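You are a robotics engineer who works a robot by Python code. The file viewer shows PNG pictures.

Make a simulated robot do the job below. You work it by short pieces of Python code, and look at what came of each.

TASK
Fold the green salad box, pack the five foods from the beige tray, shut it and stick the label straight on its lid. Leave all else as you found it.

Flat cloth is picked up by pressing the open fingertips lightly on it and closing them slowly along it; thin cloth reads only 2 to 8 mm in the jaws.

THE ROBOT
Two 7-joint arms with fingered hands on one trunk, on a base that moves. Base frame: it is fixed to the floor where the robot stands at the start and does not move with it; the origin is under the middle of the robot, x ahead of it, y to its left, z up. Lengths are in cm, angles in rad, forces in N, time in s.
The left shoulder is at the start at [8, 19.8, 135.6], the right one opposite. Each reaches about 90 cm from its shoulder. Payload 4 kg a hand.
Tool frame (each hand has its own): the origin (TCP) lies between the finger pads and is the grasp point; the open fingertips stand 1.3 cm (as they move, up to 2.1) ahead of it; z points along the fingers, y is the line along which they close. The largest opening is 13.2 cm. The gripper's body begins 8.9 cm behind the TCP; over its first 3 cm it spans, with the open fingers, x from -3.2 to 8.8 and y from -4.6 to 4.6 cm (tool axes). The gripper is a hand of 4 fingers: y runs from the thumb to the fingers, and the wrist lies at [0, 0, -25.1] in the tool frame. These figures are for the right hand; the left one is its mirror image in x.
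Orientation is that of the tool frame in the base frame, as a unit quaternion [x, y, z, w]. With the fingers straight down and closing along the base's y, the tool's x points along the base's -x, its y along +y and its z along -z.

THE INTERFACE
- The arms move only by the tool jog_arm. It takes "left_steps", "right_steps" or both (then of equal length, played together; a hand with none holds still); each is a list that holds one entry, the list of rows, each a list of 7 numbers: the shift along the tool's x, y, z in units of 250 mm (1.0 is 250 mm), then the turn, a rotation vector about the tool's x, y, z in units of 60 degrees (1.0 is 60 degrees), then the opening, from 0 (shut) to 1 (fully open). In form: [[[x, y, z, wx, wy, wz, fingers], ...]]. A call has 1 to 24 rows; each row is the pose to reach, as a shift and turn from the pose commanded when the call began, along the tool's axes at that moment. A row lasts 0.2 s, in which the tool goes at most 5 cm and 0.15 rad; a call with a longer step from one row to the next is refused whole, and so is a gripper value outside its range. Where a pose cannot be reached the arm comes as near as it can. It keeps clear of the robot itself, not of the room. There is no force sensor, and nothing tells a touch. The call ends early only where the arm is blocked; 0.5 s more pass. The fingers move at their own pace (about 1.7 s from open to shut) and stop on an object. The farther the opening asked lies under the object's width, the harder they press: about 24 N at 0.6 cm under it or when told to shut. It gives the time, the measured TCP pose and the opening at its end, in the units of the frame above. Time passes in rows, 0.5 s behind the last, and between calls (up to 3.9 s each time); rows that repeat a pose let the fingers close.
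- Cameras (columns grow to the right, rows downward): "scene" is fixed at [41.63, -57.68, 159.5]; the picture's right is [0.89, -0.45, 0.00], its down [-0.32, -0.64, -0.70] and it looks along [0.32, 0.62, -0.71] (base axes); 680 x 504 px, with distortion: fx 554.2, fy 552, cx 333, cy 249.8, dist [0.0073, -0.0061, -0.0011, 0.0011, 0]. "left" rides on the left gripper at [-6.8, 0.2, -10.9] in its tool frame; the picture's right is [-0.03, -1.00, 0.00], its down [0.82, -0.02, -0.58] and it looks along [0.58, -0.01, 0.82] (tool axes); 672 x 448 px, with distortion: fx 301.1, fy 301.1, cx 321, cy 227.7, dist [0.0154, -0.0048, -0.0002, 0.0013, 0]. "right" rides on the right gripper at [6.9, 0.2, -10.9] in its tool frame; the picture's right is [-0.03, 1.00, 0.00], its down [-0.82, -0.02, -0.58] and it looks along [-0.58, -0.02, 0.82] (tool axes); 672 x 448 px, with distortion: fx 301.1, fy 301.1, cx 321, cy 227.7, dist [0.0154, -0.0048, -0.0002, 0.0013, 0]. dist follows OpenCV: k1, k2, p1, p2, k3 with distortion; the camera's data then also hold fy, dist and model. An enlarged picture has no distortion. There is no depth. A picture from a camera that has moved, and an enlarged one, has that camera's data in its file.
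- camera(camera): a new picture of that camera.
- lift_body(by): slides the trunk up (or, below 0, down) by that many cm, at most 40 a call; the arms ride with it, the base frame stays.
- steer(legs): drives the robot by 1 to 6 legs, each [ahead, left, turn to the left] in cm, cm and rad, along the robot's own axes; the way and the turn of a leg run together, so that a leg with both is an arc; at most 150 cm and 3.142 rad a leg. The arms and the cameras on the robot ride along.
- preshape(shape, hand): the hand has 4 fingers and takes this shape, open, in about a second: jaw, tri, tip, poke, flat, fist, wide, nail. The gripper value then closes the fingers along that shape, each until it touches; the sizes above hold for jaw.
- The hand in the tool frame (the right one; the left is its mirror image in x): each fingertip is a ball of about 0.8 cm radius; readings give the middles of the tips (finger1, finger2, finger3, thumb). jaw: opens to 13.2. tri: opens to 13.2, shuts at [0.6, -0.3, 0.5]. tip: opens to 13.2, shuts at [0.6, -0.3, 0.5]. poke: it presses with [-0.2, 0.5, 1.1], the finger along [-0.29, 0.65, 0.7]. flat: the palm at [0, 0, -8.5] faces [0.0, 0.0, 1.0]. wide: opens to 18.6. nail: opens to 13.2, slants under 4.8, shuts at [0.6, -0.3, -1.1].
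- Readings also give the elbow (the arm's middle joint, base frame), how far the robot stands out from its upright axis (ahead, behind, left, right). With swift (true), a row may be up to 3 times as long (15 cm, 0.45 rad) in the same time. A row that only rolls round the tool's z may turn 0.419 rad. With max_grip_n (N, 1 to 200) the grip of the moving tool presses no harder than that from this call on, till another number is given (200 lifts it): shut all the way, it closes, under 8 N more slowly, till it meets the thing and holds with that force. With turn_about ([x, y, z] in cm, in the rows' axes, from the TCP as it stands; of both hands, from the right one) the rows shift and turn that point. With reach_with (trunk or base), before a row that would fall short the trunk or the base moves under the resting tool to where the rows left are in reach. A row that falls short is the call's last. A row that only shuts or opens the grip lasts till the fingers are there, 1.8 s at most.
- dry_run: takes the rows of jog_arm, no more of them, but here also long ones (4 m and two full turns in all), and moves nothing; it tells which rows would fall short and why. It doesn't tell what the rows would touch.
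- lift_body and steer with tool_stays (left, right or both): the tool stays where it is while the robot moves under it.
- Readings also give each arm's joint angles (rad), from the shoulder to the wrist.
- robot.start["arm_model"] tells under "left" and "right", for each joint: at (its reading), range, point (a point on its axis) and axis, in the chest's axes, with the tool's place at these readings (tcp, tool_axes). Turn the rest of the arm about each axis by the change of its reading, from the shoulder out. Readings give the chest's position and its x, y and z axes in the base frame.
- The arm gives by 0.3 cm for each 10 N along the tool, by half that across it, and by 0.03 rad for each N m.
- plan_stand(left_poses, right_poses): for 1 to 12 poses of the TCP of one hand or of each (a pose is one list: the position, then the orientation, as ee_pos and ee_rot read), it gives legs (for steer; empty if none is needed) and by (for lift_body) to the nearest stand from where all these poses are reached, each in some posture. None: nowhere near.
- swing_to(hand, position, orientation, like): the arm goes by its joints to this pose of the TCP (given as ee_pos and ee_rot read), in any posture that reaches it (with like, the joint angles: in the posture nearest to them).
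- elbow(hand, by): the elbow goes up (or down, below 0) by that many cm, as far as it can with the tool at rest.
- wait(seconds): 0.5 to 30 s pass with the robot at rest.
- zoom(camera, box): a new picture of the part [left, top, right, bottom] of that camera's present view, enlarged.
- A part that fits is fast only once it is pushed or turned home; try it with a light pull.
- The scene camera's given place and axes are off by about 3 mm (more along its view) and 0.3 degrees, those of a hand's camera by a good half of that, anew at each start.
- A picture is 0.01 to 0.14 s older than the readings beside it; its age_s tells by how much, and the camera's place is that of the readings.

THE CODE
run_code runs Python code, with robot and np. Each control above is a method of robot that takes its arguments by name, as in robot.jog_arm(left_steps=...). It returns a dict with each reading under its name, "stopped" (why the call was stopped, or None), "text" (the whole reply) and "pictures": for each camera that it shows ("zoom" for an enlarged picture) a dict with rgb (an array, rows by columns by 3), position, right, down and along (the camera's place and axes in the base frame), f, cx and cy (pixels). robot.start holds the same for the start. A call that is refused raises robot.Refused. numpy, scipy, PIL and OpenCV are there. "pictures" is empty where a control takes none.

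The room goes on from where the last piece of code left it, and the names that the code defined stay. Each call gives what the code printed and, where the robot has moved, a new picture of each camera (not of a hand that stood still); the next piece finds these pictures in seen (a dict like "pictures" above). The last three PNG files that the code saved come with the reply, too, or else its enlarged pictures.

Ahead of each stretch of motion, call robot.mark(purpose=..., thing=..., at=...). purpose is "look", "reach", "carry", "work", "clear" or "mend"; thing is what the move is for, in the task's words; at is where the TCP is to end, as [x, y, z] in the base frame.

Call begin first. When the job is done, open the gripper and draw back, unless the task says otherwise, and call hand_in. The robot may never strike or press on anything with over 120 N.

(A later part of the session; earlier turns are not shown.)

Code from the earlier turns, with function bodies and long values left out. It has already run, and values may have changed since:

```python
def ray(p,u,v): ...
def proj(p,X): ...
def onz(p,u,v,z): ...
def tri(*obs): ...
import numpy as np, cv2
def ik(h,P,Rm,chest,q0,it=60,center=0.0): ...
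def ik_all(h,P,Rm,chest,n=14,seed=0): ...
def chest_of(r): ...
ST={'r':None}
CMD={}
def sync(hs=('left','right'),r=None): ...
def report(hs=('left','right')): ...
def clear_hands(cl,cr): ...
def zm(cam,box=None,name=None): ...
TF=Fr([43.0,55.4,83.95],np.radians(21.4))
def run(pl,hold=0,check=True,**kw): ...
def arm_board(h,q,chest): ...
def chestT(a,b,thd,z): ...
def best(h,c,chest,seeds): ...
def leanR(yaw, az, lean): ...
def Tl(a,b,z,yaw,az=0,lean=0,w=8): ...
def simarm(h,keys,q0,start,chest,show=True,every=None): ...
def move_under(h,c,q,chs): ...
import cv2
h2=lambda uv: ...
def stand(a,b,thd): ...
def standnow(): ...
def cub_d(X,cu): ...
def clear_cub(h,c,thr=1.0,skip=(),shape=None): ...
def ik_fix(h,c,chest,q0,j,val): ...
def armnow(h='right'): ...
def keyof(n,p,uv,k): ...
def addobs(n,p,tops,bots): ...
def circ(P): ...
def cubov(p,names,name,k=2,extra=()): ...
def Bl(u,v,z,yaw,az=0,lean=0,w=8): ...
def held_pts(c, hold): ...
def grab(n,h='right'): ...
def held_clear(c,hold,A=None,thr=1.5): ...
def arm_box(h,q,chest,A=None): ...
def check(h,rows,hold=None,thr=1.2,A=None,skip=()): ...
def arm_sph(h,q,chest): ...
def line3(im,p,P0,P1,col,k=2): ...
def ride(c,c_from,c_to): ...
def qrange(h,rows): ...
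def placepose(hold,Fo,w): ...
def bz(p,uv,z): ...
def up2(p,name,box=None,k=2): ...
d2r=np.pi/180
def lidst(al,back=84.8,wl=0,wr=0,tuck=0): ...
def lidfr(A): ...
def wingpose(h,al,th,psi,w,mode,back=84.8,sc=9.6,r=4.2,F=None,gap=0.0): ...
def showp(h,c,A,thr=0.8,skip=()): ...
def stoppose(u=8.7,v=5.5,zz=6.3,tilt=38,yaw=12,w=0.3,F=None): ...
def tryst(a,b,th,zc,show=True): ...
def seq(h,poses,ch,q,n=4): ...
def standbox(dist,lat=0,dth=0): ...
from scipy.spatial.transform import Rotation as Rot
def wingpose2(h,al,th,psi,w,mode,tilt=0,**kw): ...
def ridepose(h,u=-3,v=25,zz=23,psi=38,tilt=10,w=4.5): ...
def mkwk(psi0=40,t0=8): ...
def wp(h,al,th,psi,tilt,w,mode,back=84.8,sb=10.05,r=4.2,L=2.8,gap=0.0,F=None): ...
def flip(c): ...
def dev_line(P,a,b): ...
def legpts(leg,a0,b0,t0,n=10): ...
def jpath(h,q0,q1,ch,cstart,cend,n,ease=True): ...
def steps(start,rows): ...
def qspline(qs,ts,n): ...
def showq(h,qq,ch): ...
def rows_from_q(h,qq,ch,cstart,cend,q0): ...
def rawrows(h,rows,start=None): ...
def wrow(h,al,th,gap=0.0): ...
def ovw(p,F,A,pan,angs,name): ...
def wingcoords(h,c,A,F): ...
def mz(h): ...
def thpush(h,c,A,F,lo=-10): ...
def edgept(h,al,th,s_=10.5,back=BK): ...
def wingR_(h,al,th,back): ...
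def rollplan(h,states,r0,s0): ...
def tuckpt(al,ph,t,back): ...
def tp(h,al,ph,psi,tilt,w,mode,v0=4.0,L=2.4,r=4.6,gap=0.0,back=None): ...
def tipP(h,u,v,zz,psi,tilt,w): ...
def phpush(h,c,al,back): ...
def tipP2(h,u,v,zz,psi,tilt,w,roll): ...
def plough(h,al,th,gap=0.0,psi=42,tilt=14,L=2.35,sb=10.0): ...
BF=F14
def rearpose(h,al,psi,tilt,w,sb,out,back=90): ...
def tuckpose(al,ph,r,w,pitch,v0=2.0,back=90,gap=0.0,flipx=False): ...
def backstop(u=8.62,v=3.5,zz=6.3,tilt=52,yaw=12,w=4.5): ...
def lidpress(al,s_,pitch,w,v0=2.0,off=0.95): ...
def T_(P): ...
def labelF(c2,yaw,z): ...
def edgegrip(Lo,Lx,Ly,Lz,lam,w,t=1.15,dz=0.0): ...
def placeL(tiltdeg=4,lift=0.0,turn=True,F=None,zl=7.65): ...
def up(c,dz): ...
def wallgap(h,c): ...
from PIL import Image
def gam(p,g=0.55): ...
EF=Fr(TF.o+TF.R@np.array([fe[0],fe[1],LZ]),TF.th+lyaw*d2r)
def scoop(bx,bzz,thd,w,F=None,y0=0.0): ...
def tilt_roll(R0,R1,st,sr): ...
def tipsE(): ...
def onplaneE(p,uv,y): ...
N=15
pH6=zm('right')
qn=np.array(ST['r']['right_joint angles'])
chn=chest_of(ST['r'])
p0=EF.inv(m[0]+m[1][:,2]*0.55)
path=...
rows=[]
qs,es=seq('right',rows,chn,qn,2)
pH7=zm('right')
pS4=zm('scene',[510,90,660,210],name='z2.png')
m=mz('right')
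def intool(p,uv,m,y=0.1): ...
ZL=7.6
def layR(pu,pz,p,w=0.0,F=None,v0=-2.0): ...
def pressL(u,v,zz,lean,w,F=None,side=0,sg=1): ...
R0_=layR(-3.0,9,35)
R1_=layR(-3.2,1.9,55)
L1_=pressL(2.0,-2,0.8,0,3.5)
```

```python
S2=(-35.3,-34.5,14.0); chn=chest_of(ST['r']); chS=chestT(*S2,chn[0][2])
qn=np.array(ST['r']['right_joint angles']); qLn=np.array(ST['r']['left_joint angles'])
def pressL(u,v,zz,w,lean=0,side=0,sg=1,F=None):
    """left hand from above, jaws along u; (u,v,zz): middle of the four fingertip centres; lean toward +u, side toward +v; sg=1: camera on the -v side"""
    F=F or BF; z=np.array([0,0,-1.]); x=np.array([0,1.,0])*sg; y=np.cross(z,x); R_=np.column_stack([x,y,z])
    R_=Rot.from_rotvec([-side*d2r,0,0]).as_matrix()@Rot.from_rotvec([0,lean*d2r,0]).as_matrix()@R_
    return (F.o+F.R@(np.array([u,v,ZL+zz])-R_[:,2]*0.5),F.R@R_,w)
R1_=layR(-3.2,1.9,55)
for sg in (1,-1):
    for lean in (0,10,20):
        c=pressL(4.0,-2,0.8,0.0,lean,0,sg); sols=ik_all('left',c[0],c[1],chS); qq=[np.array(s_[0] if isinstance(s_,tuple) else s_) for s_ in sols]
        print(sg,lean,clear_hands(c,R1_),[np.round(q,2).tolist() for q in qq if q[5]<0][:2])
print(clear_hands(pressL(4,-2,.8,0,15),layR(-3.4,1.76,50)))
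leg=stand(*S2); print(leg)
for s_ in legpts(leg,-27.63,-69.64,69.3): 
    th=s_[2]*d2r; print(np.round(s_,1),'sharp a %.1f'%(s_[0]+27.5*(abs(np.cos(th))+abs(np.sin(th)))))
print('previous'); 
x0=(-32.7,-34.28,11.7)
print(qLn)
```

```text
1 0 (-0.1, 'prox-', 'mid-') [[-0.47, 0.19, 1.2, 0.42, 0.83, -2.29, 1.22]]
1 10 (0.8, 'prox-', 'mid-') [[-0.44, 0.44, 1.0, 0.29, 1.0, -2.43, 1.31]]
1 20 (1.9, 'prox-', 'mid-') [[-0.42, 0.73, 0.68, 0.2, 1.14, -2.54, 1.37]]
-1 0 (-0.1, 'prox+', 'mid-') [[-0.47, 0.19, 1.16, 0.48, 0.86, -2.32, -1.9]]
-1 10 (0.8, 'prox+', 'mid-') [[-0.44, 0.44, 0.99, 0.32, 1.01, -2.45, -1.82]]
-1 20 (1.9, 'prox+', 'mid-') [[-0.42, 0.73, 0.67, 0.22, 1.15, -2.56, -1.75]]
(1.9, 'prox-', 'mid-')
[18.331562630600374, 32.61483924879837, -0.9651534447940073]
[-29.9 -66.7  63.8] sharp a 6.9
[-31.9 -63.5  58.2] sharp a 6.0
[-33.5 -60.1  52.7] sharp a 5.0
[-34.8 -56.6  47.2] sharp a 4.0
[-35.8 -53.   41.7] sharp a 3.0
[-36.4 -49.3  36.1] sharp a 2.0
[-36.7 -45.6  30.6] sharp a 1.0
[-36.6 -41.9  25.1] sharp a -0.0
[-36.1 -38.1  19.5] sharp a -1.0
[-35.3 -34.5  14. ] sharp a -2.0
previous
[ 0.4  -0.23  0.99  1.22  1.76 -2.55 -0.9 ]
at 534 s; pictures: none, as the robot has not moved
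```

```python
HR=layR(-5.0,14,45); HL=pressL(4.5,11,12,0.0,15,0,-1)
qHR,e1,_=ik('right',HR[0],HR[1],chS,np.array([-0.78,-0.40,0.55,2.12,-0.09,-1.88,-1.91])); qHL,e2,_=ik('left',HL[0],HL[1],chS,np.array([-0.3,0.2,1.2,0.7,1.0,-2.45,-1.8]))
print(np.round(qHR,2),e1,np.round(qHL,2),e2)
HRn=ride(HR,chS,chn); HLn=ride(HL,chS,chn); print(T_(HRn),T_(HLn))
m=mz('right'); cR=(m[0],m[1],0.0); mL=mz('left'); cL=(mL[0],mL[1],4.8)
qa=np.array([1.05,1.12,0.55,0.32,0.95,-2.5,0.6]); qb=np.array([0.55,0.9,0.62,0.65,0.7,-2.3,0.05]); qc=np.array([-0.1,0.2,0.62,1.45,0.3,-2.05,-0.9])
NR=38
qq=qspline([qn,qa,qb,qc,qHR],[0,0.17,0.37,0.67,1],NR)
rowsR=rows_from_q('right',qq,chn,cR,HRn,qn)
NL=14
qqL=qspline([qLn,qHL],[0,1],NL); rowsL=rows_from_q('left',qqL,chn,cL,HLn,qLn); rowsL=[(c[0],c[1],max(0.0,4.8-0.5*(i+1))) for i,c in enumerate(rowsL)]
print(steps(cR,rowsR),steps(cL,rowsL))
qs,es=seq('right',rowsR,chn,qn,2)
for i,(c,q,q2) in enumerate(zip(rowsR,qs,qq)):
    tip=c[0]+c[1][:,2]*10.3
    print(i,T_(c),'tip',T_(tip),wallgap('right',c),arm_board('right',q,chn)[0],arm_board('right',q2,chn)[0],np.round(q,2),round(es[i],2),clear_hands(HLn,c)[0])
qsL,esL=seq('left',rowsL,chn,qLn,2); print([T_(c).tolist() for c in rowsL][::3],np.round(qsL[-1],2),esL.max(),qsL[:,1].min(),qsL[:,5].min())
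```

```text
[-0.8  -0.33  0.81  2.05  0.32 -2.43 -1.72] 0.004342311242049772 [-0.2   0.14  1.2   0.7   0.99 -2.45 -2.06] 6.400765895941071
[ -9.56 -29.41  22.09] [-17.   -14.8   20.23]
[4.08 0.12] [1.61 0.11]
0 [ 49.91 -78.66  21.65] tip [ 47.54 -78.9   11.62] 0.8 9.5 9.6 [ 1.36  1.12  0.49  0.18  1.08 -2.69  0.86] 0.0 82.3
1 [ 51.35 -75.52  22.56] tip [ 49.47 -75.82  12.44] 0.6 9.4 9.7 [ 1.31  1.12  0.49  0.22  1.08 -2.68  0.84] 0.0 80.5
2 [ 52.64 -72.23  23.59] tip [ 51.29 -72.57  13.38] 0.6 9.3 9.8 [ 1.25  1.12  0.48  0.27  1.07 -2.66  0.81] 0.0 78.5
3 [ 53.75 -68.8   24.73] tip [ 52.95 -69.16  14.47] 0.8 9.3 9.9 [ 1.2   1.12  0.48  0.32  1.06 -2.64  0.78] 0.0 76.3
4 [ 54.67 -65.24  25.99] tip [ 54.43 -65.58  15.7 ] 1.3 9.3 10.0 [ 1.14  1.12  0.47  0.37  1.05 -2.62  0.74] 0.0 74.0
5 [ 55.34 -61.56  27.37] tip [ 55.69 -61.83  17.08] 2.0 9.4 10.1 [ 1.08  1.12  0.47  0.42  1.03 -2.6   0.7 ] 0.0 71.6
6 [ 55.73 -57.74  28.77] tip [ 56.66 -57.91  18.51] 2.0 9.6 10.3 [ 1.02  1.13  0.46  0.47  1.01 -2.58  0.65] 0.0 69.1
7 [ 55.68 -53.8   29.75] tip [ 57.13 -53.85  19.55] 2.4 9.9 10.6 [ 0.96  1.12  0.45  0.53  0.99 -2.56  0.59] 0.0 66.3
8 [ 55.21 -49.79  30.3 ] tip [ 57.11 -49.7   20.18] 3.3 10.1 10.8 [ 0.89  1.11  0.44  0.58  0.96 -2.54  0.52] 0.0 63.2
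9 [ 54.34 -45.8   30.5 ] tip [ 56.64 -45.57  20.46] 4.6 10.5 11.2 [ 0.82  1.09  0.43  0.64  0.93 -2.52  0.45] 0.0 60.1
10 [ 53.12 -41.92  30.41] tip [ 55.78 -41.52  20.47] 6.3 11.0 11.6 [ 0.75  1.06  0.42  0.7   0.9  -2.5   0.38] 0.0 56.8
11 [ 51.61 -38.21  30.12] tip [ 54.58 -37.63  20.27] 8.3 11.6 12.1 [ 0.69  1.04  0.41  0.76  0.86 -2.48  0.3 ] 0.0 53.7
12 [ 49.86 -34.72  29.7 ] tip [ 53.12 -33.94  19.96] 10.3 12.3 12.7 [ 0.62  1.01  0.39  0.82  0.82 -2.45  0.21] 0.0 50.2
13 [ 47.97 -31.51  29.23] tip [ 51.49 -30.51  19.61] 12.3 13.1 13.4 [ 0.56  0.98  0.38  0.88  0.79 -2.42  0.13] 0.0 46.7
14 [ 45.96 -28.61  28.65] tip [ 49.75 -27.38  19.15] 14.3 13.9 14.1 [ 0.49  0.94  0.37  0.93  0.74 -2.39  0.05] 0.0 43.2
15 [ 43.83 -26.05  27.83] tip [ 47.88 -24.59  18.47] 16.5 14.6 14.7 [ 0.43  0.9   0.36  1.    0.7  -2.36 -0.04] 0.0 39.7
16 [ 41.55 -23.83  26.84] tip [ 45.87 -22.14  17.64] 18.7 15.3 15.3 [ 0.38  0.85  0.36  1.06  0.65 -2.33 -0.13] 0.0 36.3
17 [ 39.14 -21.95  25.75] tip [ 43.72 -20.01  16.72] 21.1 15.8 15.8 [ 0.32  0.79  0.35  1.13  0.59 -2.29 -0.23] 0.0 32.8
18 [ 36.6  -20.39  24.6 ] tip [ 41.41 -18.21  15.76] 23.6 16.3 16.2 [ 0.26  0.73  0.35  1.21  0.54 -2.26 -0.32] 0.0 29.5
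19 [ 33.93 -19.16  23.46] tip [ 38.96 -16.71  14.81] 26.2 16.7 16.6 [ 0.21  0.67  0.34  1.28  0.49 -2.22 -0.41] 0.0 26.3
20 [ 31.15 -18.22  22.36] tip [ 36.34 -15.49  13.9 ] 28.9 17.0 16.9 [ 0.15  0.6   0.34  1.35  0.45 -2.19 -0.51] 0.0 23.4
21 [ 28.27 -17.54  21.34] tip [ 33.58 -14.51  13.05] 31.8 17.3 17.2 [ 0.09  0.54  0.34  1.42  0.41 -2.17 -0.59] 0.0 20.7
22 [ 25.3  -17.08  20.41] tip [ 30.65 -13.72  12.27] 34.8 17.5 17.4 [ 0.04  0.48  0.34  1.49  0.38 -2.15 -0.68] 0.0 18.4
23 [ 22.23 -16.78  19.58] tip [ 27.55 -13.1   11.56] 37.8 17.5 17.4 [-0.02  0.42  0.34  1.56  0.35 -2.13 -0.76] 0.0 16.4
24 [ 19.06 -16.6   18.85] tip [ 24.26 -12.57  10.91] 41.0 17.6 17.5 [-0.07  0.36  0.34  1.62  0.34 -2.13 -0.84] 0.0 14.7
25 [ 15.81 -16.51  18.22] tip [ 20.79 -12.15  10.33] 44.2 17.6 17.6 [-0.13  0.31  0.35  1.67  0.34 -2.13 -0.92] 0.0 13.4
26 [ 12.66 -16.68  17.8 ] tip [ 17.42 -12.01   9.96] 47.3 17.7 17.6 [-0.19  0.26  0.35  1.72  0.34 -2.13 -0.99] 0.0 12.5
27 [  9.65 -17.1   17.59] tip [ 14.2  -12.14   9.79] 50.2 17.7 17.7 [-0.24  0.22  0.36  1.77  0.34 -2.14 -1.06] 0.0 11.7
28 [  6.82 -17.74  17.55] tip [ 11.15 -12.53   9.8 ] 52.8 17.8 17.7 [-0.3   0.18  0.37  1.82  0.34 -2.16 -1.13] 0.0 11.2
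29 [  4.16 -18.58  17.67] tip [  8.3  -13.14   9.97] 55.2 17.8 17.7 [-0.36  0.13  0.38  1.88  0.35 -2.18 -1.2 ] 0.0 10.9
30 [  1.7  -19.59  17.93] tip [  5.65 -13.94  10.28] 57.6 17.6 17.7 [-0.41  0.09  0.39  1.93  0.35 -2.21 -1.26] 0.0 9.9
31 [ -0.55 -20.75  18.31] tip [  3.23 -14.91  10.71] 59.8 17.5 17.6 [-0.47  0.06  0.4   1.97  0.35 -2.25 -1.32] 0.0 9.1
32 [ -2.59 -22.02  18.79] tip [  1.03 -16.02  11.24] 61.8 17.5 17.5 [-0.52  0.02  0.42  2.02  0.36 -2.29 -1.39] 0.0 8.8
33 [ -4.41 -23.4   19.34] tip [ -0.94 -17.25  11.84] 63.6 17.4 17.4 [-0.58 -0.01  0.43  2.07  0.37 -2.33 -1.45] 0.0 9.0
34 [ -6.02 -24.85  19.97] tip [ -2.67 -18.57  12.52] 64.6 17.4 17.3 [-0.63 -0.04  0.45  2.11  0.37 -2.39 -1.5 ] 0.0 9.1
35 [ -7.41 -26.35  20.64] tip [ -4.16 -19.96  13.24] 65.5 17.3 17.3 [-0.69 -0.07  0.47  2.15  0.38 -2.44 -1.56] 0.0 8.9
36 [ -8.59 -27.87  21.35] tip [ -5.42 -21.39  14.01] 66.3 17.3 17.2 [-0.74 -0.1   0.49  2.19  0.4  -2.51 -1.61] 0.0 8.7
37 [ -9.56 -29.41  22.09] tip [ -6.44 -22.84  14.8 ] 67.0 17.4 17.1 [-0.8  -0.13  0.52  2.22  0.41 -2.58 -1.66] 0.0 9.1
[[-28.16, -16.17, 9.53], [-26.06, -15.17, 10.94], [-23.64, -14.52, 12.99], [-20.94, -14.3, 15.68], [-18.01, -14.58, 18.99]] [-0.2   0.45  1.34  0.07  1.32 -2.85 -1.73] 1.6918695387174334 -0.1862553218929313 -2.8511795528061876
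at 534 s; pictures: none, as the robot has not moved
```

```python
DZ=11.0
chU=(chn[0]+np.array([0,0,DZ]),chn[1]); chS=chestT(*S2,chU[0][2])
HR=layR(-5.0,14,45); HL=pressL(4.0,11,12,0.0,12,0,-1)
def plan_back(ch,cR,cL,qn,qLn,verbose=True):
    qHR,e1,_=ik('right',HR[0],HR[1],chS,np.array([-0.78,-0.30,0.3,2.05,0.0,-1.9,-1.8])); qHL,e2,_=ik('left',HL[0],HL[1],chS,np.array([-0.2,0.1,1.1,0.6,0.9,-2.3,-2.0]))
    print(np.round(qHR,2),round(e1,2),np.round(qHL,2),round(e2,2))
    HRn=ride(HR,chS,ch); HLn=ride(HL,chS,ch)
    qa=np.array([1.05,1.02,0.5,0.42,0.9,-2.4,0.55]); qb=np.array([0.55,0.7,0.5,0.88,0.65,-2.2,-0.05]); qc=np.array([-0.1,0.15,0.48,1.5,0.35,-2.05,-0.9])
    qq=qspline([qn,qa,qb,qc,qHR],[0,0.17,0.38,0.68,1],36)
    rowsR=rows_from_q('right',qq,ch,cR,HRn,qn)
    qqL=qspline([qLn,qHL],[0,1],14); rowsL=rows_from_q('left',qqL,ch,cL,HLn,qLn); rowsL=[(c[0],c[1],max(0.0,4.8-0.6*(i+1))) for i,c in enumerate(rowsL)]
    print(steps(cR,rowsR),steps(cL,rowsL))
    qs,es=seq('right',rowsR,ch,qn,2)
    if verbose:
      for i,(c,q) in enumerate(zip(rowsR,qs)):
        tip=c[0]+c[1][:,2]*10.3
        if i%2 or i<6: print(i,T_(c),'tip',T_(tip),wallgap('right',c),arm_board('right',q,ch)[0],np.round(q,2),round(es[i],2),clear_hands(HLn,c)[0],round(float(np.linalg.norm(tip-HLn[0])),1))
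    qsL,esL=seq('left',rowsL,ch,qLn,2); print([T_(c).tolist() for c in rowsL][::3],np.round(qsL[-1],2),esL.max(),qsL[:,1].min(),qsL[:,5].min())
    return rowsR,rowsL
rowsR,rowsL=plan_back(chU,up(cR,DZ),up(cL,DZ),qn,qLn)
```

```text
[-0.8  -0.32  0.37  2.15  0.08 -2.   -1.81] 0.0 [-0.2   0.3   1.13  0.33  1.09 -2.59 -1.96] 0.0
[4.03 0.13] [1.06 0.12]
0 [ 50.3  -78.27  32.32] tip [ 48.08 -78.46  22.27] 0.8 19.6 [ 1.36  1.11  0.47  0.21  1.07 -2.68  0.86] 0.0 80.9 90.9
1 [ 51.98 -74.73  32.68] tip [ 50.35 -74.91  22.51] 0.6 19.3 [ 1.3   1.1   0.46  0.27  1.06 -2.64  0.82] 0.0 79.1 90.2
2 [ 53.37 -71.06  32.95] tip [ 52.31 -71.22  22.7 ] 0.6 18.9 [ 1.24  1.09  0.45  0.34  1.04 -2.6   0.78] 0.0 77.1 89.3
3 [ 54.46 -67.31  33.16] tip [ 53.95 -67.42  22.87] 0.8 18.4 [ 1.18  1.07  0.43  0.41  1.02 -2.56  0.73] 0.0 75.0 88.3
4 [ 55.22 -63.5   33.35] tip [ 55.25 -63.56  23.05] 1.3 17.9 [ 1.12  1.06  0.41  0.47  0.99 -2.52  0.68] 0.0 72.7 87.1
5 [ 55.66 -59.68  33.55] tip [ 56.2  -59.68  23.26] 1.9 17.4 [ 1.06  1.04  0.4   0.54  0.96 -2.48  0.62] 0.0 70.3 85.9
7 [ 55.36 -51.9   33.42] tip [ 56.8  -51.76  23.23] 2.8 16.6 [ 0.93  0.99  0.37  0.66  0.89 -2.41  0.47] 0.0 64.8 82.6
9 [ 53.33 -44.23  32.32] tip [ 55.52 -43.88  22.26] 5.7 16.0 [ 0.8   0.92  0.36  0.79  0.82 -2.35  0.3 ] 0.0 58.4 78.2
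11 [ 49.85 -37.25  30.78] tip [ 52.66 -36.61  20.89] 10.1 15.8 [ 0.66  0.83  0.35  0.91  0.74 -2.3   0.12] 0.0 51.9 73.1
13 [ 45.45 -31.36  29.34] tip [ 48.77 -30.35  19.64] 14.8 16.3 [ 0.53  0.74  0.35  1.03  0.68 -2.25 -0.04] 0.0 44.8 67.7
15 [ 40.34 -26.69  27.65] tip [ 44.04 -25.28  18.14] 19.9 17.3 [ 0.41  0.65  0.34  1.14  0.61 -2.21 -0.21] 0.0 37.6 62.1
17 [ 34.68 -23.27  25.67] tip [ 38.63 -21.47  16.33] 25.3 18.4 [ 0.29  0.55  0.34  1.25  0.55 -2.17 -0.37] 0.0 30.7 56.4
19 [ 28.74 -21.03  23.71] tip [ 32.87 -18.82  14.54] 31.1 19.4 [ 0.17  0.44  0.34  1.36  0.49 -2.14 -0.53] 0.0 24.2 50.6
21 [ 22.77 -19.81  22.11] tip [ 27.03 -17.17  13.11] 36.8 20.1 [ 0.05  0.34  0.33  1.47  0.44 -2.11 -0.69] 0.0 18.5 44.9
23 [ 16.96 -19.38  21.13] tip [ 21.31 -16.23  12.34] 42.6 20.5 [-0.07  0.25  0.33  1.58  0.38 -2.09 -0.85] 0.0 14.0 39.4
25 [ 11.39 -19.59  20.76] tip [ 15.76 -15.86  12.21] 48.4 20.6 [-0.19  0.15  0.33  1.68  0.33 -2.07 -1.01] 0.0 11.2 34.0
27 [  6.15 -20.54  20.55] tip [ 10.45 -16.22  12.25] 53.4 20.6 [-0.31  0.06  0.33  1.78  0.28 -2.06 -1.17] 0.0 10.4 28.8
29 [  1.35 -22.13  20.54] tip [  5.49 -17.22  12.49] 58.0 20.3 [-0.43 -0.03  0.33  1.88  0.23 -2.04 -1.33] 0.0 10.6 24.1
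31 [ -2.9  -24.23  20.78] tip [  0.98 -18.75  12.97] 62.3 19.8 [-0.56 -0.11  0.33  1.98  0.18 -2.03 -1.49] 0.0 9.7 19.9
33 [ -6.55 -26.71  21.28] tip [ -3.01 -20.67  13.73] 65.1 19.2 [-0.68 -0.2   0.32  2.08  0.13 -2.01 -1.65] 0.0 9.5 16.5
35 [ -9.58 -29.41  22.09] tip [ -6.46 -22.85  14.8 ] 67.0 18.3 [-0.8  -0.29  0.32  2.18  0.08 -2.01 -1.8 ] 0.0 8.7 14.3
[[-28.05, -16.05, 19.63], [-25.67, -14.89, 18.44], [-23.14, -14.35, 18.04], [-20.57, -14.4, 18.45], [-18.06, -14.98, 19.66]] [-0.2   0.32  0.95  0.58  1.32 -2.86 -1.72] 0.009936732376539215 -0.17184965834449048 -2.8619192234516904
at 534 s; pictures: none, as the robot has not moved
```

```python
HL=pressL(2.5,11,10,0.0,2,10,-1)
rowsR,rowsL=plan_back(chU,up(cR,DZ),up(cL,DZ),qn,qLn,verbose=False)
qsL,esL=seq('left',rowsL,chU,qLn,2)
for lean,p_ in ((10,50),(13,50),(16,50),(16,55)):
    L1_=pressL(3.5,-2,0.8+0.8*np.sin(lean*d2r),0.0,lean,0,-1); R1_=layR(-1.9-2.3*np.cos(p_*d2r),2.3*np.sin(p_*d2r),p_)
    qs_,es_=seq('left',[HL,up(L1_,3),L1_],chS,qsL[-1],6); print(lean,p_,clear_hands(L1_,R1_),np.round(qs_[1:],2).tolist(),es_.max())
qsR,_=seq('right',rowsR,chU,qn,2)
qs_,es_=seq('right',[HR,layR(-2.5,7,40),R1_],chS,qsR[-1],6); print(np.round(qs_,2),es_.max())
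print(min(clear_hands(rowsL[-1],c)[0] for c in rowsR))
```

```text
[-0.8  -0.32  0.37  2.15  0.08 -2.   -1.81] 0.0 [-0.12 -0.05  1.25  0.66  1.1  -2.41 -2.14] 0.01
[4.03 0.13] [0.86 0.11]
[[-28.02, -16.36, 19.84], [-25.71, -15.95, 18.94], [-23.38, -15.85, 18.34], [-21.05, -16.04, 18.07], [-18.76, -16.48, 18.14]] [-0.12  0.15  0.71  1.17  1.48 -2.85 -1.73] 0.009098869425198445 -0.19360714633455595 -2.8491843875137906
10 50 (0.9, 'prox+', 'mid-') [[-0.45, 0.58, 0.24, 0.96, 1.06, -2.51, -1.77], [-0.45, 0.61, 0.14, 0.94, 0.95, -2.36, -1.89]] 0.007137910908671099
13 50 (1.2, 'prox+', 'mid-') [[-0.44, 0.64, 0.22, 0.88, 1.09, -2.53, -1.76], [-0.44, 0.68, 0.11, 0.86, 0.97, -2.37, -1.89]] 0.008158984204196577
16 50 (1.6, 'prox+', 'mid-') [[-0.43, 0.71, 0.18, 0.8, 1.11, -2.53, -1.77], [-0.43, 0.76, 0.06, 0.77, 0.98, -2.36, -1.9]] 0.010110537362578593
16 55 (1.0, 'prox+', 'mid-') [[-0.43, 0.71, 0.18, 0.8, 1.11, -2.53, -1.77], [-0.43, 0.76, 0.06, 0.77, 0.98, -2.36, -1.9]] 0.010110537362578593
[[-0.8  -0.29  0.32  2.18  0.08 -2.01 -1.8 ]
 [-0.77 -0.28  0.16  2.05 -0.17 -1.58 -1.85]
 [-0.66 -0.21  0.17  1.94  0.13 -1.74 -1.9 ]] 0.0001229037615584031
8.7
at 534 s; pictures: none, as the robot has not moved
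```

```python
HL=pressL(2.0,11,7.5,0.0,-6,8,-1)
robot.mark(purpose='carry',thing='label',at=[float(x) for x in HR[0]])
r=robot.lift_body(by=DZ); print(r['stopped']); sync(r=r); report()
chU=chest_of(ST['r']); chS=chestT(*S2,chU[0][2])
qn=np.array(ST['r']['right_joint angles']); qLn=np.array(ST['r']['left_joint angles'])
m=mz('right'); cR=(m[0],m[1],0.0); mL=mz('left'); cL=(mL[0],mL[1],4.8); CMD['right']=cR; CMD['left']=cL
rowsR,rowsL=plan_back(chU,cR,cL,qn,qLn,verbose=False)
print(min(clear_hands(rowsL[-1],c)[0] for c in rowsR),[float(wallgap('right',c)) for c in rowsR[:7]],min(T_(c[0]+c[1][:,2]*10.3)[2] for c in rowsR))
print(ST['r']['right_fingertips'])
```

```text
None
left box [-39.89  13.56  20.14] meas-cmd [0. 0. 0.] rot [0. 0. 0.] w 4.83 q [ 0.4  -0.24  1.02  1.2   1.77 -2.56 -0.88]
right box [ 26.23 -62.63  31.54] meas-cmd [0. 0. 0.] rot [0. 0. 0.] w 0.0 q [ 1.41  1.13  0.5   0.12  1.09 -2.72  0.89]
t 535.8 chest [43.14, -19.41, 140.47] stopped None
[-0.8  -0.31  0.39  2.15  0.09 -2.03 -1.8 ] 0.0 [-0.15 -0.22  1.22  0.9   0.93 -2.23 -2.24] 0.0
[4.01 0.13] [0.98 0.12]
[[-27.91, -16.56, 19.83], [-25.48, -16.65, 18.41], [-23.17, -16.84, 17.22], [-20.96, -17.1, 16.34], [-18.8, -17.38, 15.82]] [-0.15  0.09  0.54  1.47  1.22 -2.61 -1.94] 0.010904947152804904 -0.2046057880404994 -2.6088592292006485
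8.1 [0.6, 0.4, 0.4, 0.7, 1.2, 1.7, 1.9] 11.49
[[1.79, 0.58, 0.4], [-1.8, 0.59, 0.42], [-1.83, -0.31, 0.36], [1.85, -0.37, 0.31]]
at 536 s; pictures: scene, right, left
```

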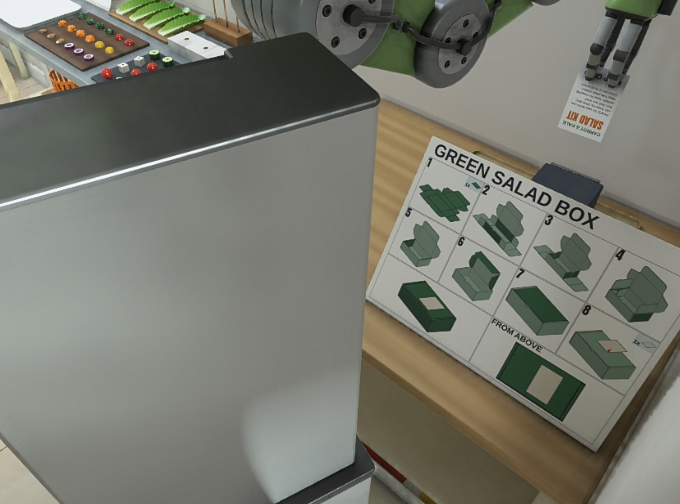

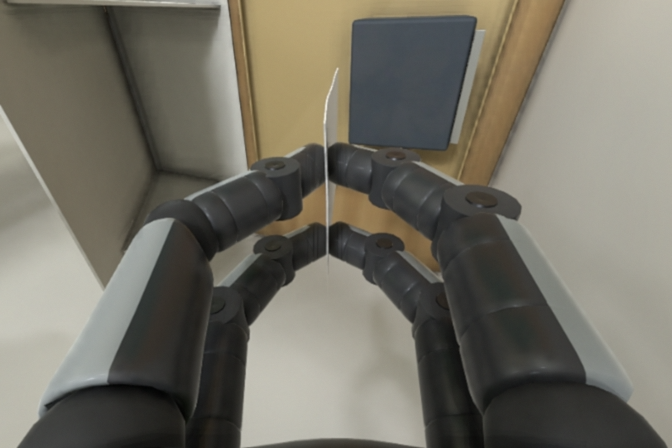

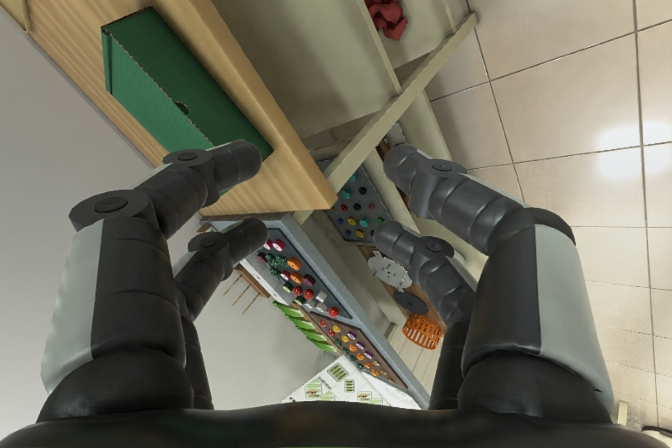

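```python
nR=len(rowsR); ii=np.arange(1,nR+1)
oa=np.interp(ii,[0,2,5,10,15],[0,1.2,1.4,0.8,0]); oz=np.interp(ii,[0,12,22,28,36],[0,0,3.0,2.8,0])
rR=[(c[0]-TF.R[:,0]*a_+np.array([0,0,z_]),c[1],0.0) for c,a_,z_ in zip(rowsR,oa,oz)]
rL=rowsL+[rowsL[-1]]*(nR-len(rowsL))
qs,es=seq('right',rR,chU,qn,2); print(steps(cR,rR),es.max(),np.round(qs.min(0),2),np.round(qs.max(0),2),min(wallgap('right',c) for c in rR))
robot.mark(purpose='carry',thing='label',at=[float(x) for x in HR[0]])
run({'right':rR[:18],'left':rL[:18]},max_grip_n=10)
if ST['r']['stopped'] is None:
    run({'right':rR[18:]})
print(ST['r']['right_fingertips'])
```

```text
[3.98 0.13] 0.005545780087329123 [-0.8  -0.32  0.39  0.15  0.09 -2.7  -1.8 ] [ 1.35  1.06  0.65  2.15  1.1  -2.03  0.88] 1.2
left box [-29.64  11.08  15.38] meas-cmd [-0.15  0.1  -0.16] rot [-0.4  -0.21  0.07] w 0.02 q [-0.15  0.04  0.62  1.42  1.19 -2.58 -1.96]
right box [21.77 -2.81 26.52] meas-cmd [-0.11  0.18 -0.  ] rot [-0.1  -0.32 -0.08] w 0.0 q [ 0.29  0.46  0.59  1.08  0.54 -2.15 -0.38]
t 539.9 chest [42.82, -19.12, 140.54] stopped None
left box [-29.67  11.06  15.4 ] meas-cmd [-0.17  0.08 -0.14] rot [-0.4  -0.21  0.07] w 0.02 q [-0.15  0.03  0.65  1.4   1.19 -2.58 -1.96]
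right box [-22.9   -2.36  21.79] meas-cmd [-0.07  0.07 -0.1 ] rot [-0.21 -0.15 -0.06] w 0.0 q [-0.8  -0.45  0.61  2.03  0.07 -1.98 -1.81]
t 544.7 chest [42.8, -19.27, 140.32] stopped None
[[1.77, 0.58, 0.49], [-1.75, 0.61, 0.45], [-1.82, -0.44, 0.52], [1.76, -0.45, 0.51]]
at 545 s; pictures: scene, right, left
```

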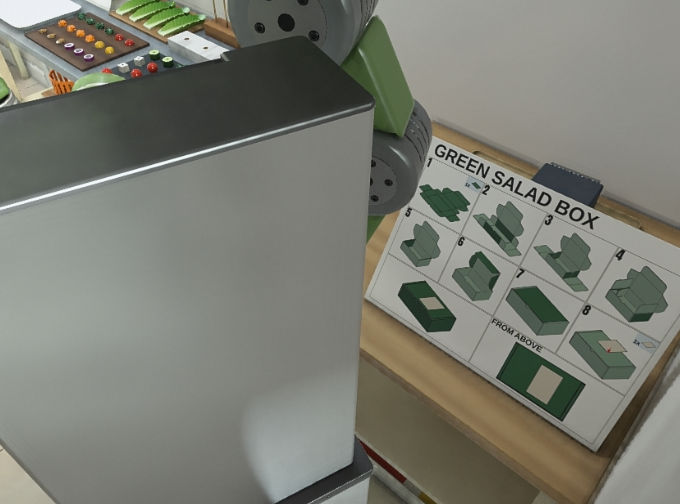

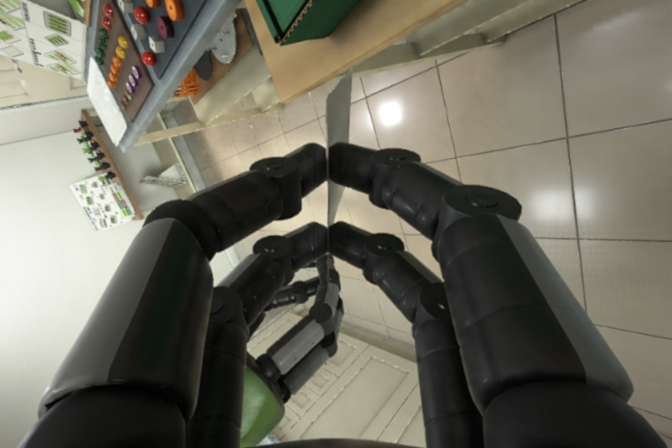

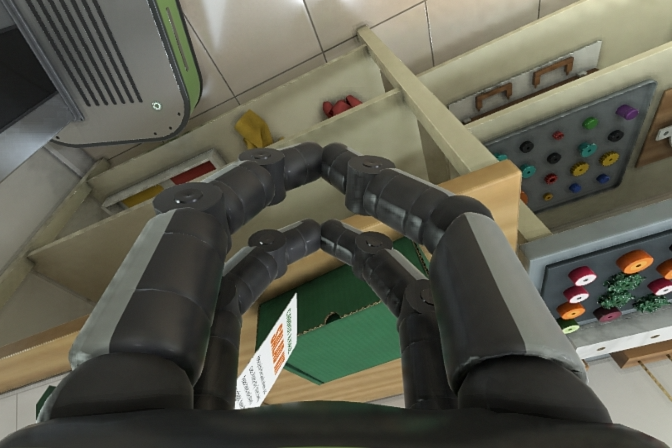

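```python
standnow(); x_,y_,hd=ST['r']['robot x, y, heading']; s0=(*TF.inv([x_,y_,0])[:2],np.degrees(hd-TF.th))
leg=stand(*S2); chn=chest_of(ST['r']); qn=np.array(ST['r']['right_joint angles']); qLn=np.array(ST['r']['left_joint angles'])
okk=True
for s_ in legpts(leg,*s0):
    ch=chestT(*s_,chn[0][2]); a_=ride(mz('right'),chn,ch); b_=ride(mz('left'),chn,ch); ab=arm_board('right',qn,ch)[0]
    zmin=min(min(TF.inv(x)[2]-r_ for x,r_ in zip(*arm_sph(h,q,ch)[:2])) for h,q in (('right',qn),('left',qLn)))
    print(np.round(s_,1),T_(a_[0]+a_[1][:,2]*10.3),T_(b_),ab,round(zmin,1)); okk&=ab>5 and zmin>10
if okk:
    robot.mark(purpose='carry',thing='label',at=[float(x) for x in HR[0]])
    r=robot.steer(legs=[[float(x) for x in leg]]); print(r['stopped']); sync(r=r); standnow(); report()
```

```text
stand [-27.63 -69.65] 69.3 chest z 140.32 R shoulder [ -6.1 -69.   56.4] L shoulder [-43.3 -55.2  56.4]
[-29.9 -66.7  63.8] [ -4.22 -22.62  14.76] [-15.52 -15.79  15.68] 20.8 19.8
[-31.9 -63.5  58.2] [ -2.06 -22.11  14.76] [-12.64 -14.23  15.68] 22.8 19.8
[-33.5 -60.1  52.7] [  0.14 -21.82  14.76] [ -9.63 -12.95  15.68] 24.8 19.8
[-34.8 -56.6  47.2] [  2.36 -21.74  14.76] [ -6.51 -11.97  15.68] 26.6 19.8
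[-35.8 -53.   41.6] [  4.58 -21.87  14.76] [ -3.31 -11.29  15.68] 28.4 19.8
[-36.4 -49.3  36.1] [  6.77 -22.22  14.76] [ -0.06 -10.93  15.68] 30.1 19.8
[-36.7 -45.6  30.6] [  8.92 -22.78  14.76] [  3.21 -10.88  15.68] 31.8 19.8
[-36.6 -41.9  25.1] [ 11.01 -23.54  14.76] [  6.46 -11.15  15.68] 33.4 19.8
[-36.1 -38.2  19.5] [ 13.01 -24.5   14.76] [  9.68 -11.72  15.68] 35.0 19.8
[-35.3 -34.5  14. ] [ 14.91 -25.64  14.76] [ 12.83 -12.61  15.68] 36.5 19.8
None
stand [-35.77 -35.04] 15.4 chest z 140.23 R shoulder [-22.8 -52.   56.3] L shoulder [-33.3 -13.7  56.3]
left box [ 1.06 11.79 15.44] meas-cmd [0. 0. 0.] rot [0. 0. 0.] w 0.02 q [-0.15  0.03  0.65  1.41  1.19 -2.57 -1.96]
right box [-5.8  -1.55 21.77] meas-cmd [0. 0. 0.] rot [0. 0. 0.] w 0.0 q [-0.8  -0.45  0.61  2.03  0.07 -1.98 -1.81]
t 548.1 chest [22.56, 9.93, 140.23] stopped None
at 548 s; pictures: scene, right, left
```

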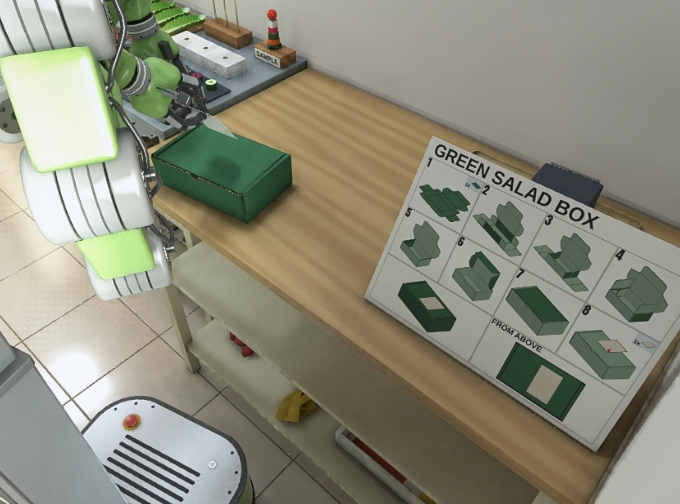

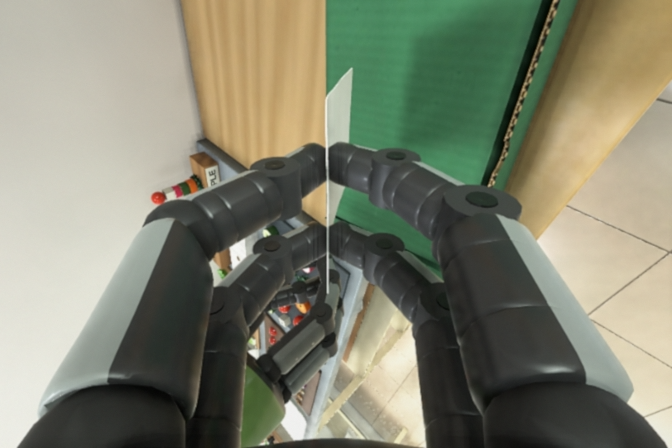

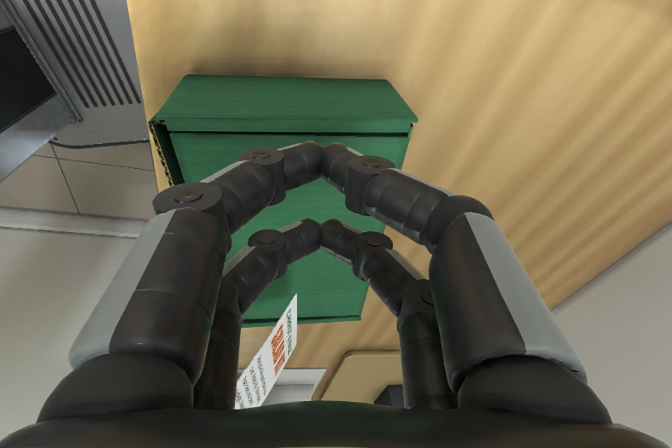

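```python
pB=zm('scene',[145,105,305,230]); pLb=zm('left'); pRb=zm('right')
def sv2(p,name,k=2,g=0.7,marks=()):
    im=cv2.resize(gam(p,g),None,fx=k,fy=k,interpolation=cv2.INTER_CUBIC)
    for X_ in marks:
        uv=(np.ravel(proj(p,X_))+.5)*k-.5
        if np.all(np.abs(uv)<5000): cv2.drawMarker(im,(int(round(uv[0])),int(round(uv[1]))),(255,0,0),cv2.MARKER_CROSS,9,1)
    Image.fromarray(im).save(name)
def BP(u,v,z,F=None): F=F or BF; return F.o+F.R@np.array([u,v,z])
mk=[BP(u,v,7.6) for u in (-7.6,7.6) for v in (-11,11)]+[BP(u,v,0) for u in (-7.75,7.75) for v in (-12.07,12.07)]
sv2(pB,'z1.png',2,0.7,mk); sv2(pLb,'z2.png',2,0.7,mk); sv2(pRb,'z3.png',2,0.7,mk)
```

```text
at 548 s; pictures: z1.png, z2.png, z3.png
```

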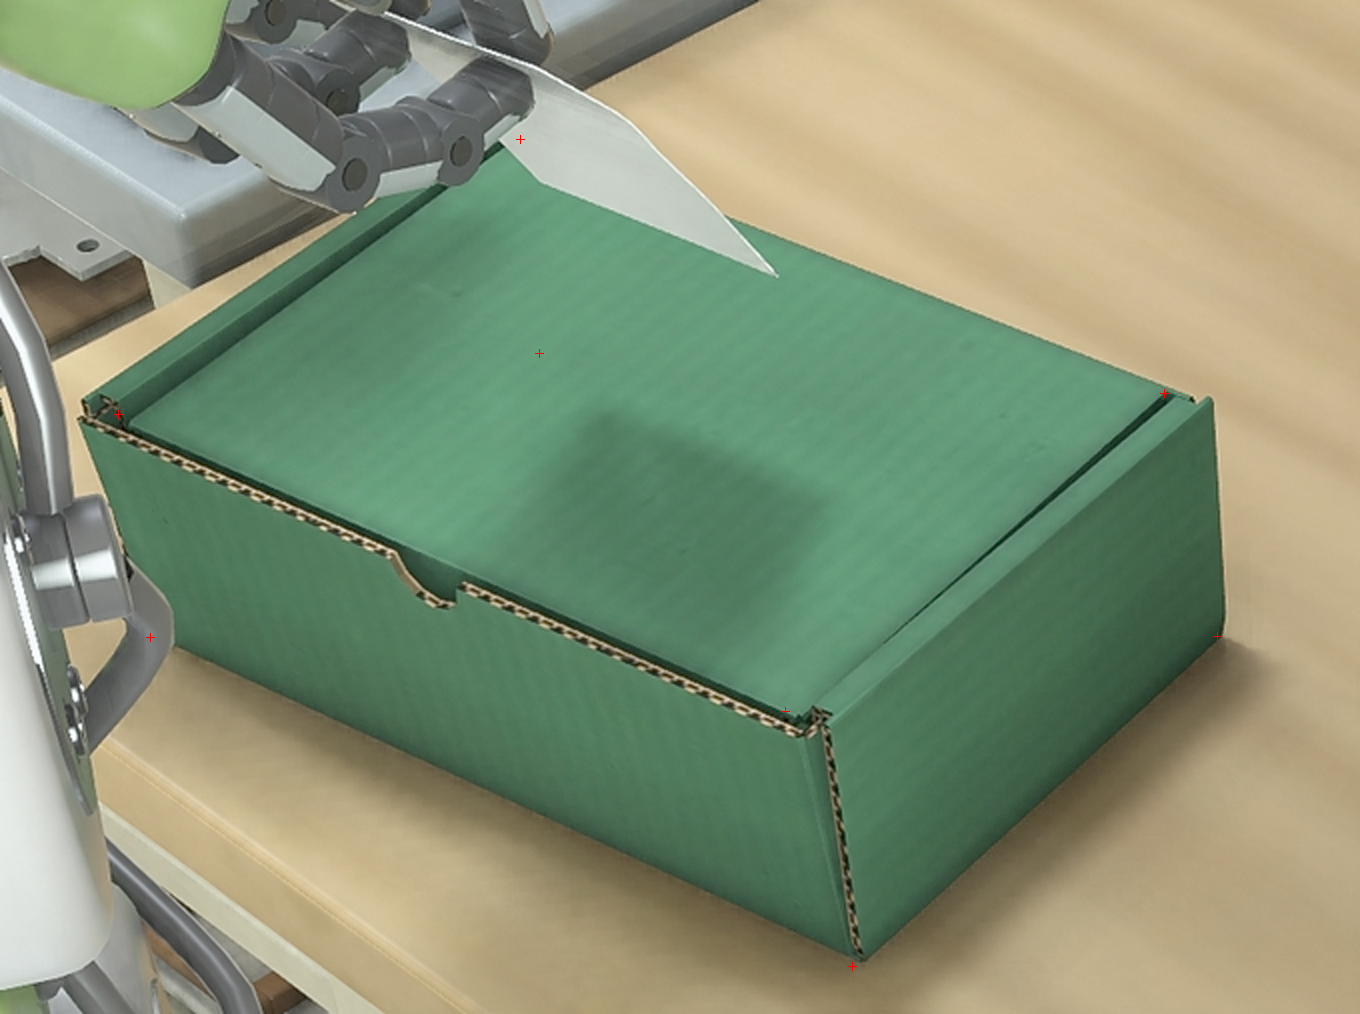

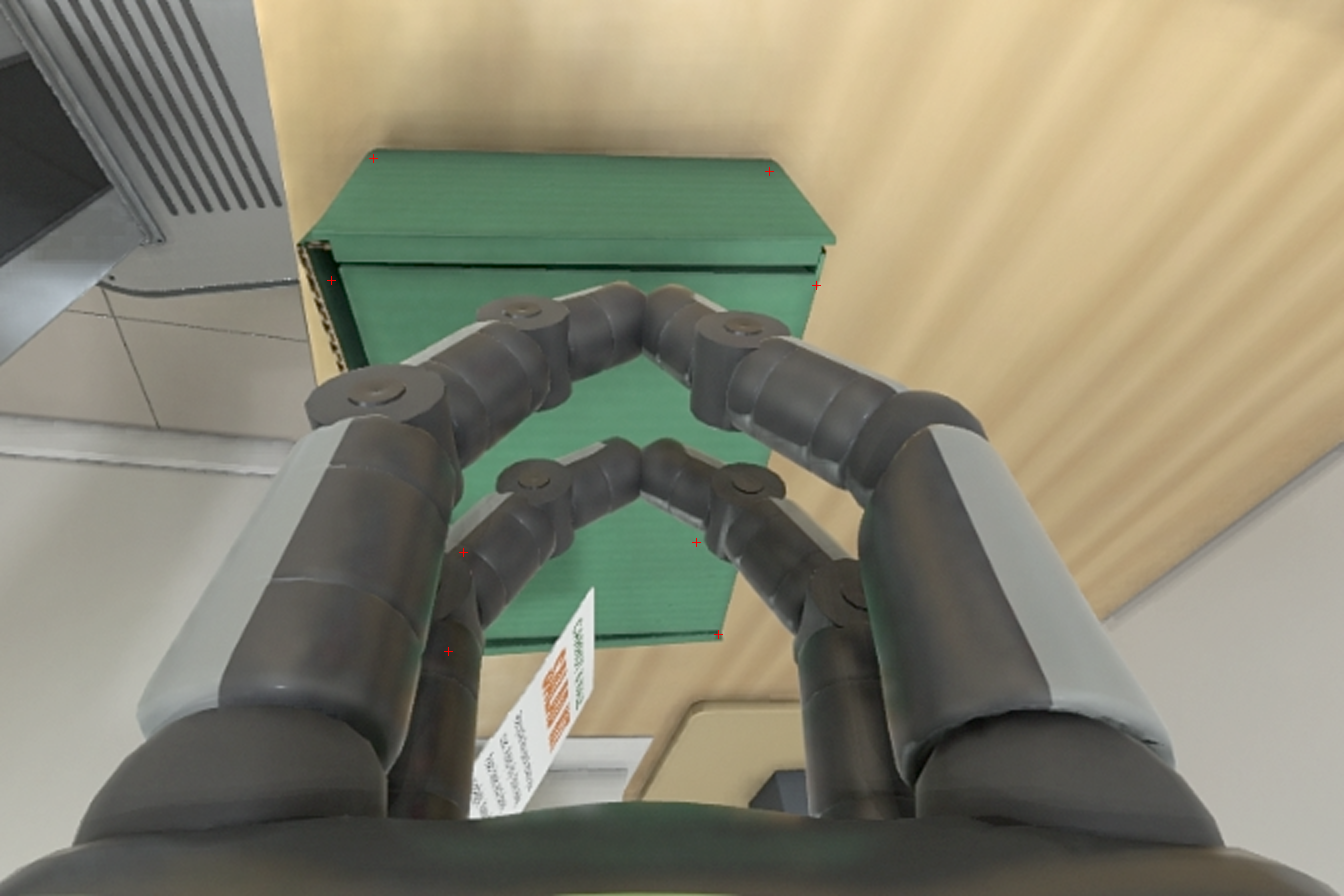

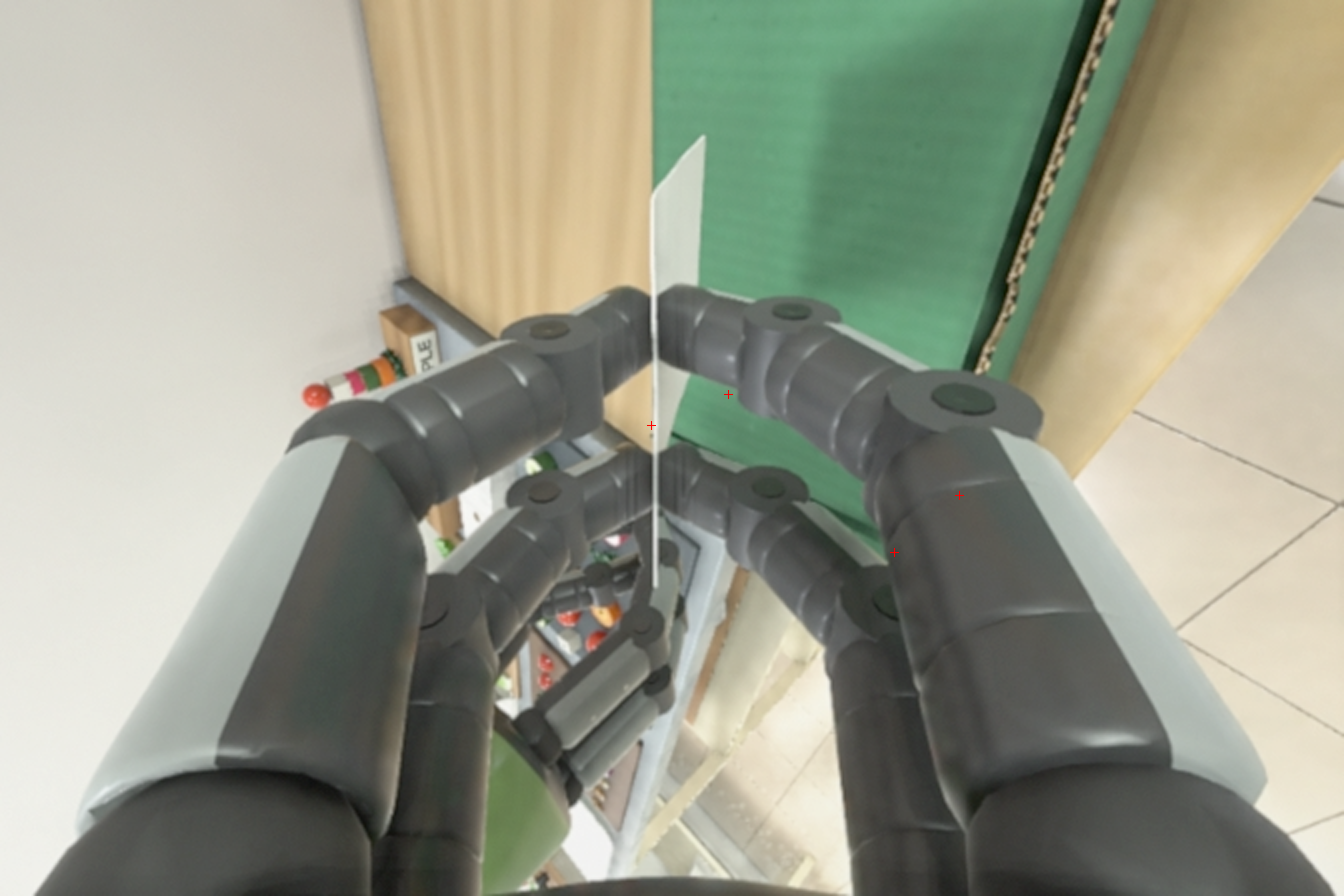

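```python
def h_(p,uv): return (p,(uv[0]+.5)/2-.5,(uv[1]+.5)/2-.5)
def onB(p,uv,z,F=None): F=F or BF; return np.round(F.inv(onz(*h_(p,uv),F.o[2]+z)),2)
for nm_,obs in [('lidFL',[(pB,(130,427)),(pLb,(340,266))]),('lidBR',[(pB,(1162,396)),(pLb,(716,630))]),('labFarL',[(pB,(540,181)),(pLb,(594,588))]),('labFarR',[(pB,(777,275)),(pLb,(593,690)),(pRb,(704,135))]),('labFarR2',[(pB,(777,275)),(pLb,(593,690))]),('sideFL',[(pB,(82,400)),(pLb,(301,242))]),('sideBR',[(pB,(1212,399)),(pLb,(722,640))])]:
    X_,res=tri(*[h_(*o) for o in obs]); m=mz('right'); print(nm_,np.round(BF.inv(X_),2),np.round(res,2),'tool',np.round(m[1].T@(X_-m[0]),2) if 'lab' in nm_ else '')
print('scene base',onB(pB,(866,960),0),onB(pB,(1224,638),0),onB(pB,(175,648),0))
for z_ in (7.3,7.6):
    print(z_,'scene lid',[onB(pB,uv,z_).tolist() for uv in [(130,427),(495,155),(735,220),(1162,396),(790,712),(885,642)]])
    print(z_,'left lid',[onB(pLb,uv,z_).tolist() for uv in [(340,266),(815,273),(716,630),(490,640)]])
    print(z_,'right lid',[onB(pRb,uv,z_).tolist() for uv in [(653,10),(652,180),(1083,5),(965,365)]])
print('left base',onB(pLb,(372,150),0),onB(pLb,(773,159),0))
```

```text
lidFL [-7.39 11.11  6.98] [0.09 0.09] tool 
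lidBR [  7.57 -10.9    7.41] [0.05 0.05] tool 
labFarL [ 0.15  2.46 13.23] [0.05 0.05] tool [-3.94  1.72 10.29]
labFarR [ 0.08 -5.44 13.18] [0.23 0.11 0.22] tool [ 3.97  1.93 10.2 ]
labFarR2 [ 0.16 -5.18 13.23] [0.05 0.05] tool [ 3.7   1.84 10.22]
sideFL [-7.92 12.15  7.73] [0.15 0.15] tool 
sideBR [  8.12 -12.08   7.42] [0.06 0.06] tool 
scene base [ -7.41 -12.23   0.  ] [  7.76 -12.27   0.  ] [-7.76 11.14  0.  ]
7.3 scene lid [[-7.6, 10.68, 7.3], [6.92, 11.38, 7.3], [8.04, 3.74, 7.3], [7.76, -10.79, 7.3], [-7.33, -10.88, 7.3], [-4.03, -11.12, 7.3]]
7.3 left lid [[-7.34, 11.32, 7.3], [7.6, 11.27, 7.3], [7.57, -11.03, 7.3], [-5.3, -10.68, 7.3]]
7.3 right lid [[7.84, -8.82, 7.3], [7.87, -2.44, 7.3], [-7.67, -8.69, 7.3], [-7.82, 1.63, 7.3]]
7.6 scene lid [[-7.86, 10.32, 7.6], [6.6, 11.02, 7.6], [7.71, 3.41, 7.6], [7.43, -11.05, 7.6], [-7.59, -11.14, 7.6], [-4.3, -11.38, 7.6]]
7.6 left lid [[-7.23, 11.47, 7.6], [7.46, 11.42, 7.6], [7.44, -10.51, 7.6], [-5.23, -10.16, 7.6]]
7.6 right lid [[7.55, -8.81, 7.6], [7.58, -2.52, 7.6], [-7.75, -8.69, 7.6], [-7.89, 1.49, 7.6]]
left base [-7.71 12.36  0.  ] [ 7.81 12.53  0.  ]
at 548 s; pictures: none, as the robot has not moved
```

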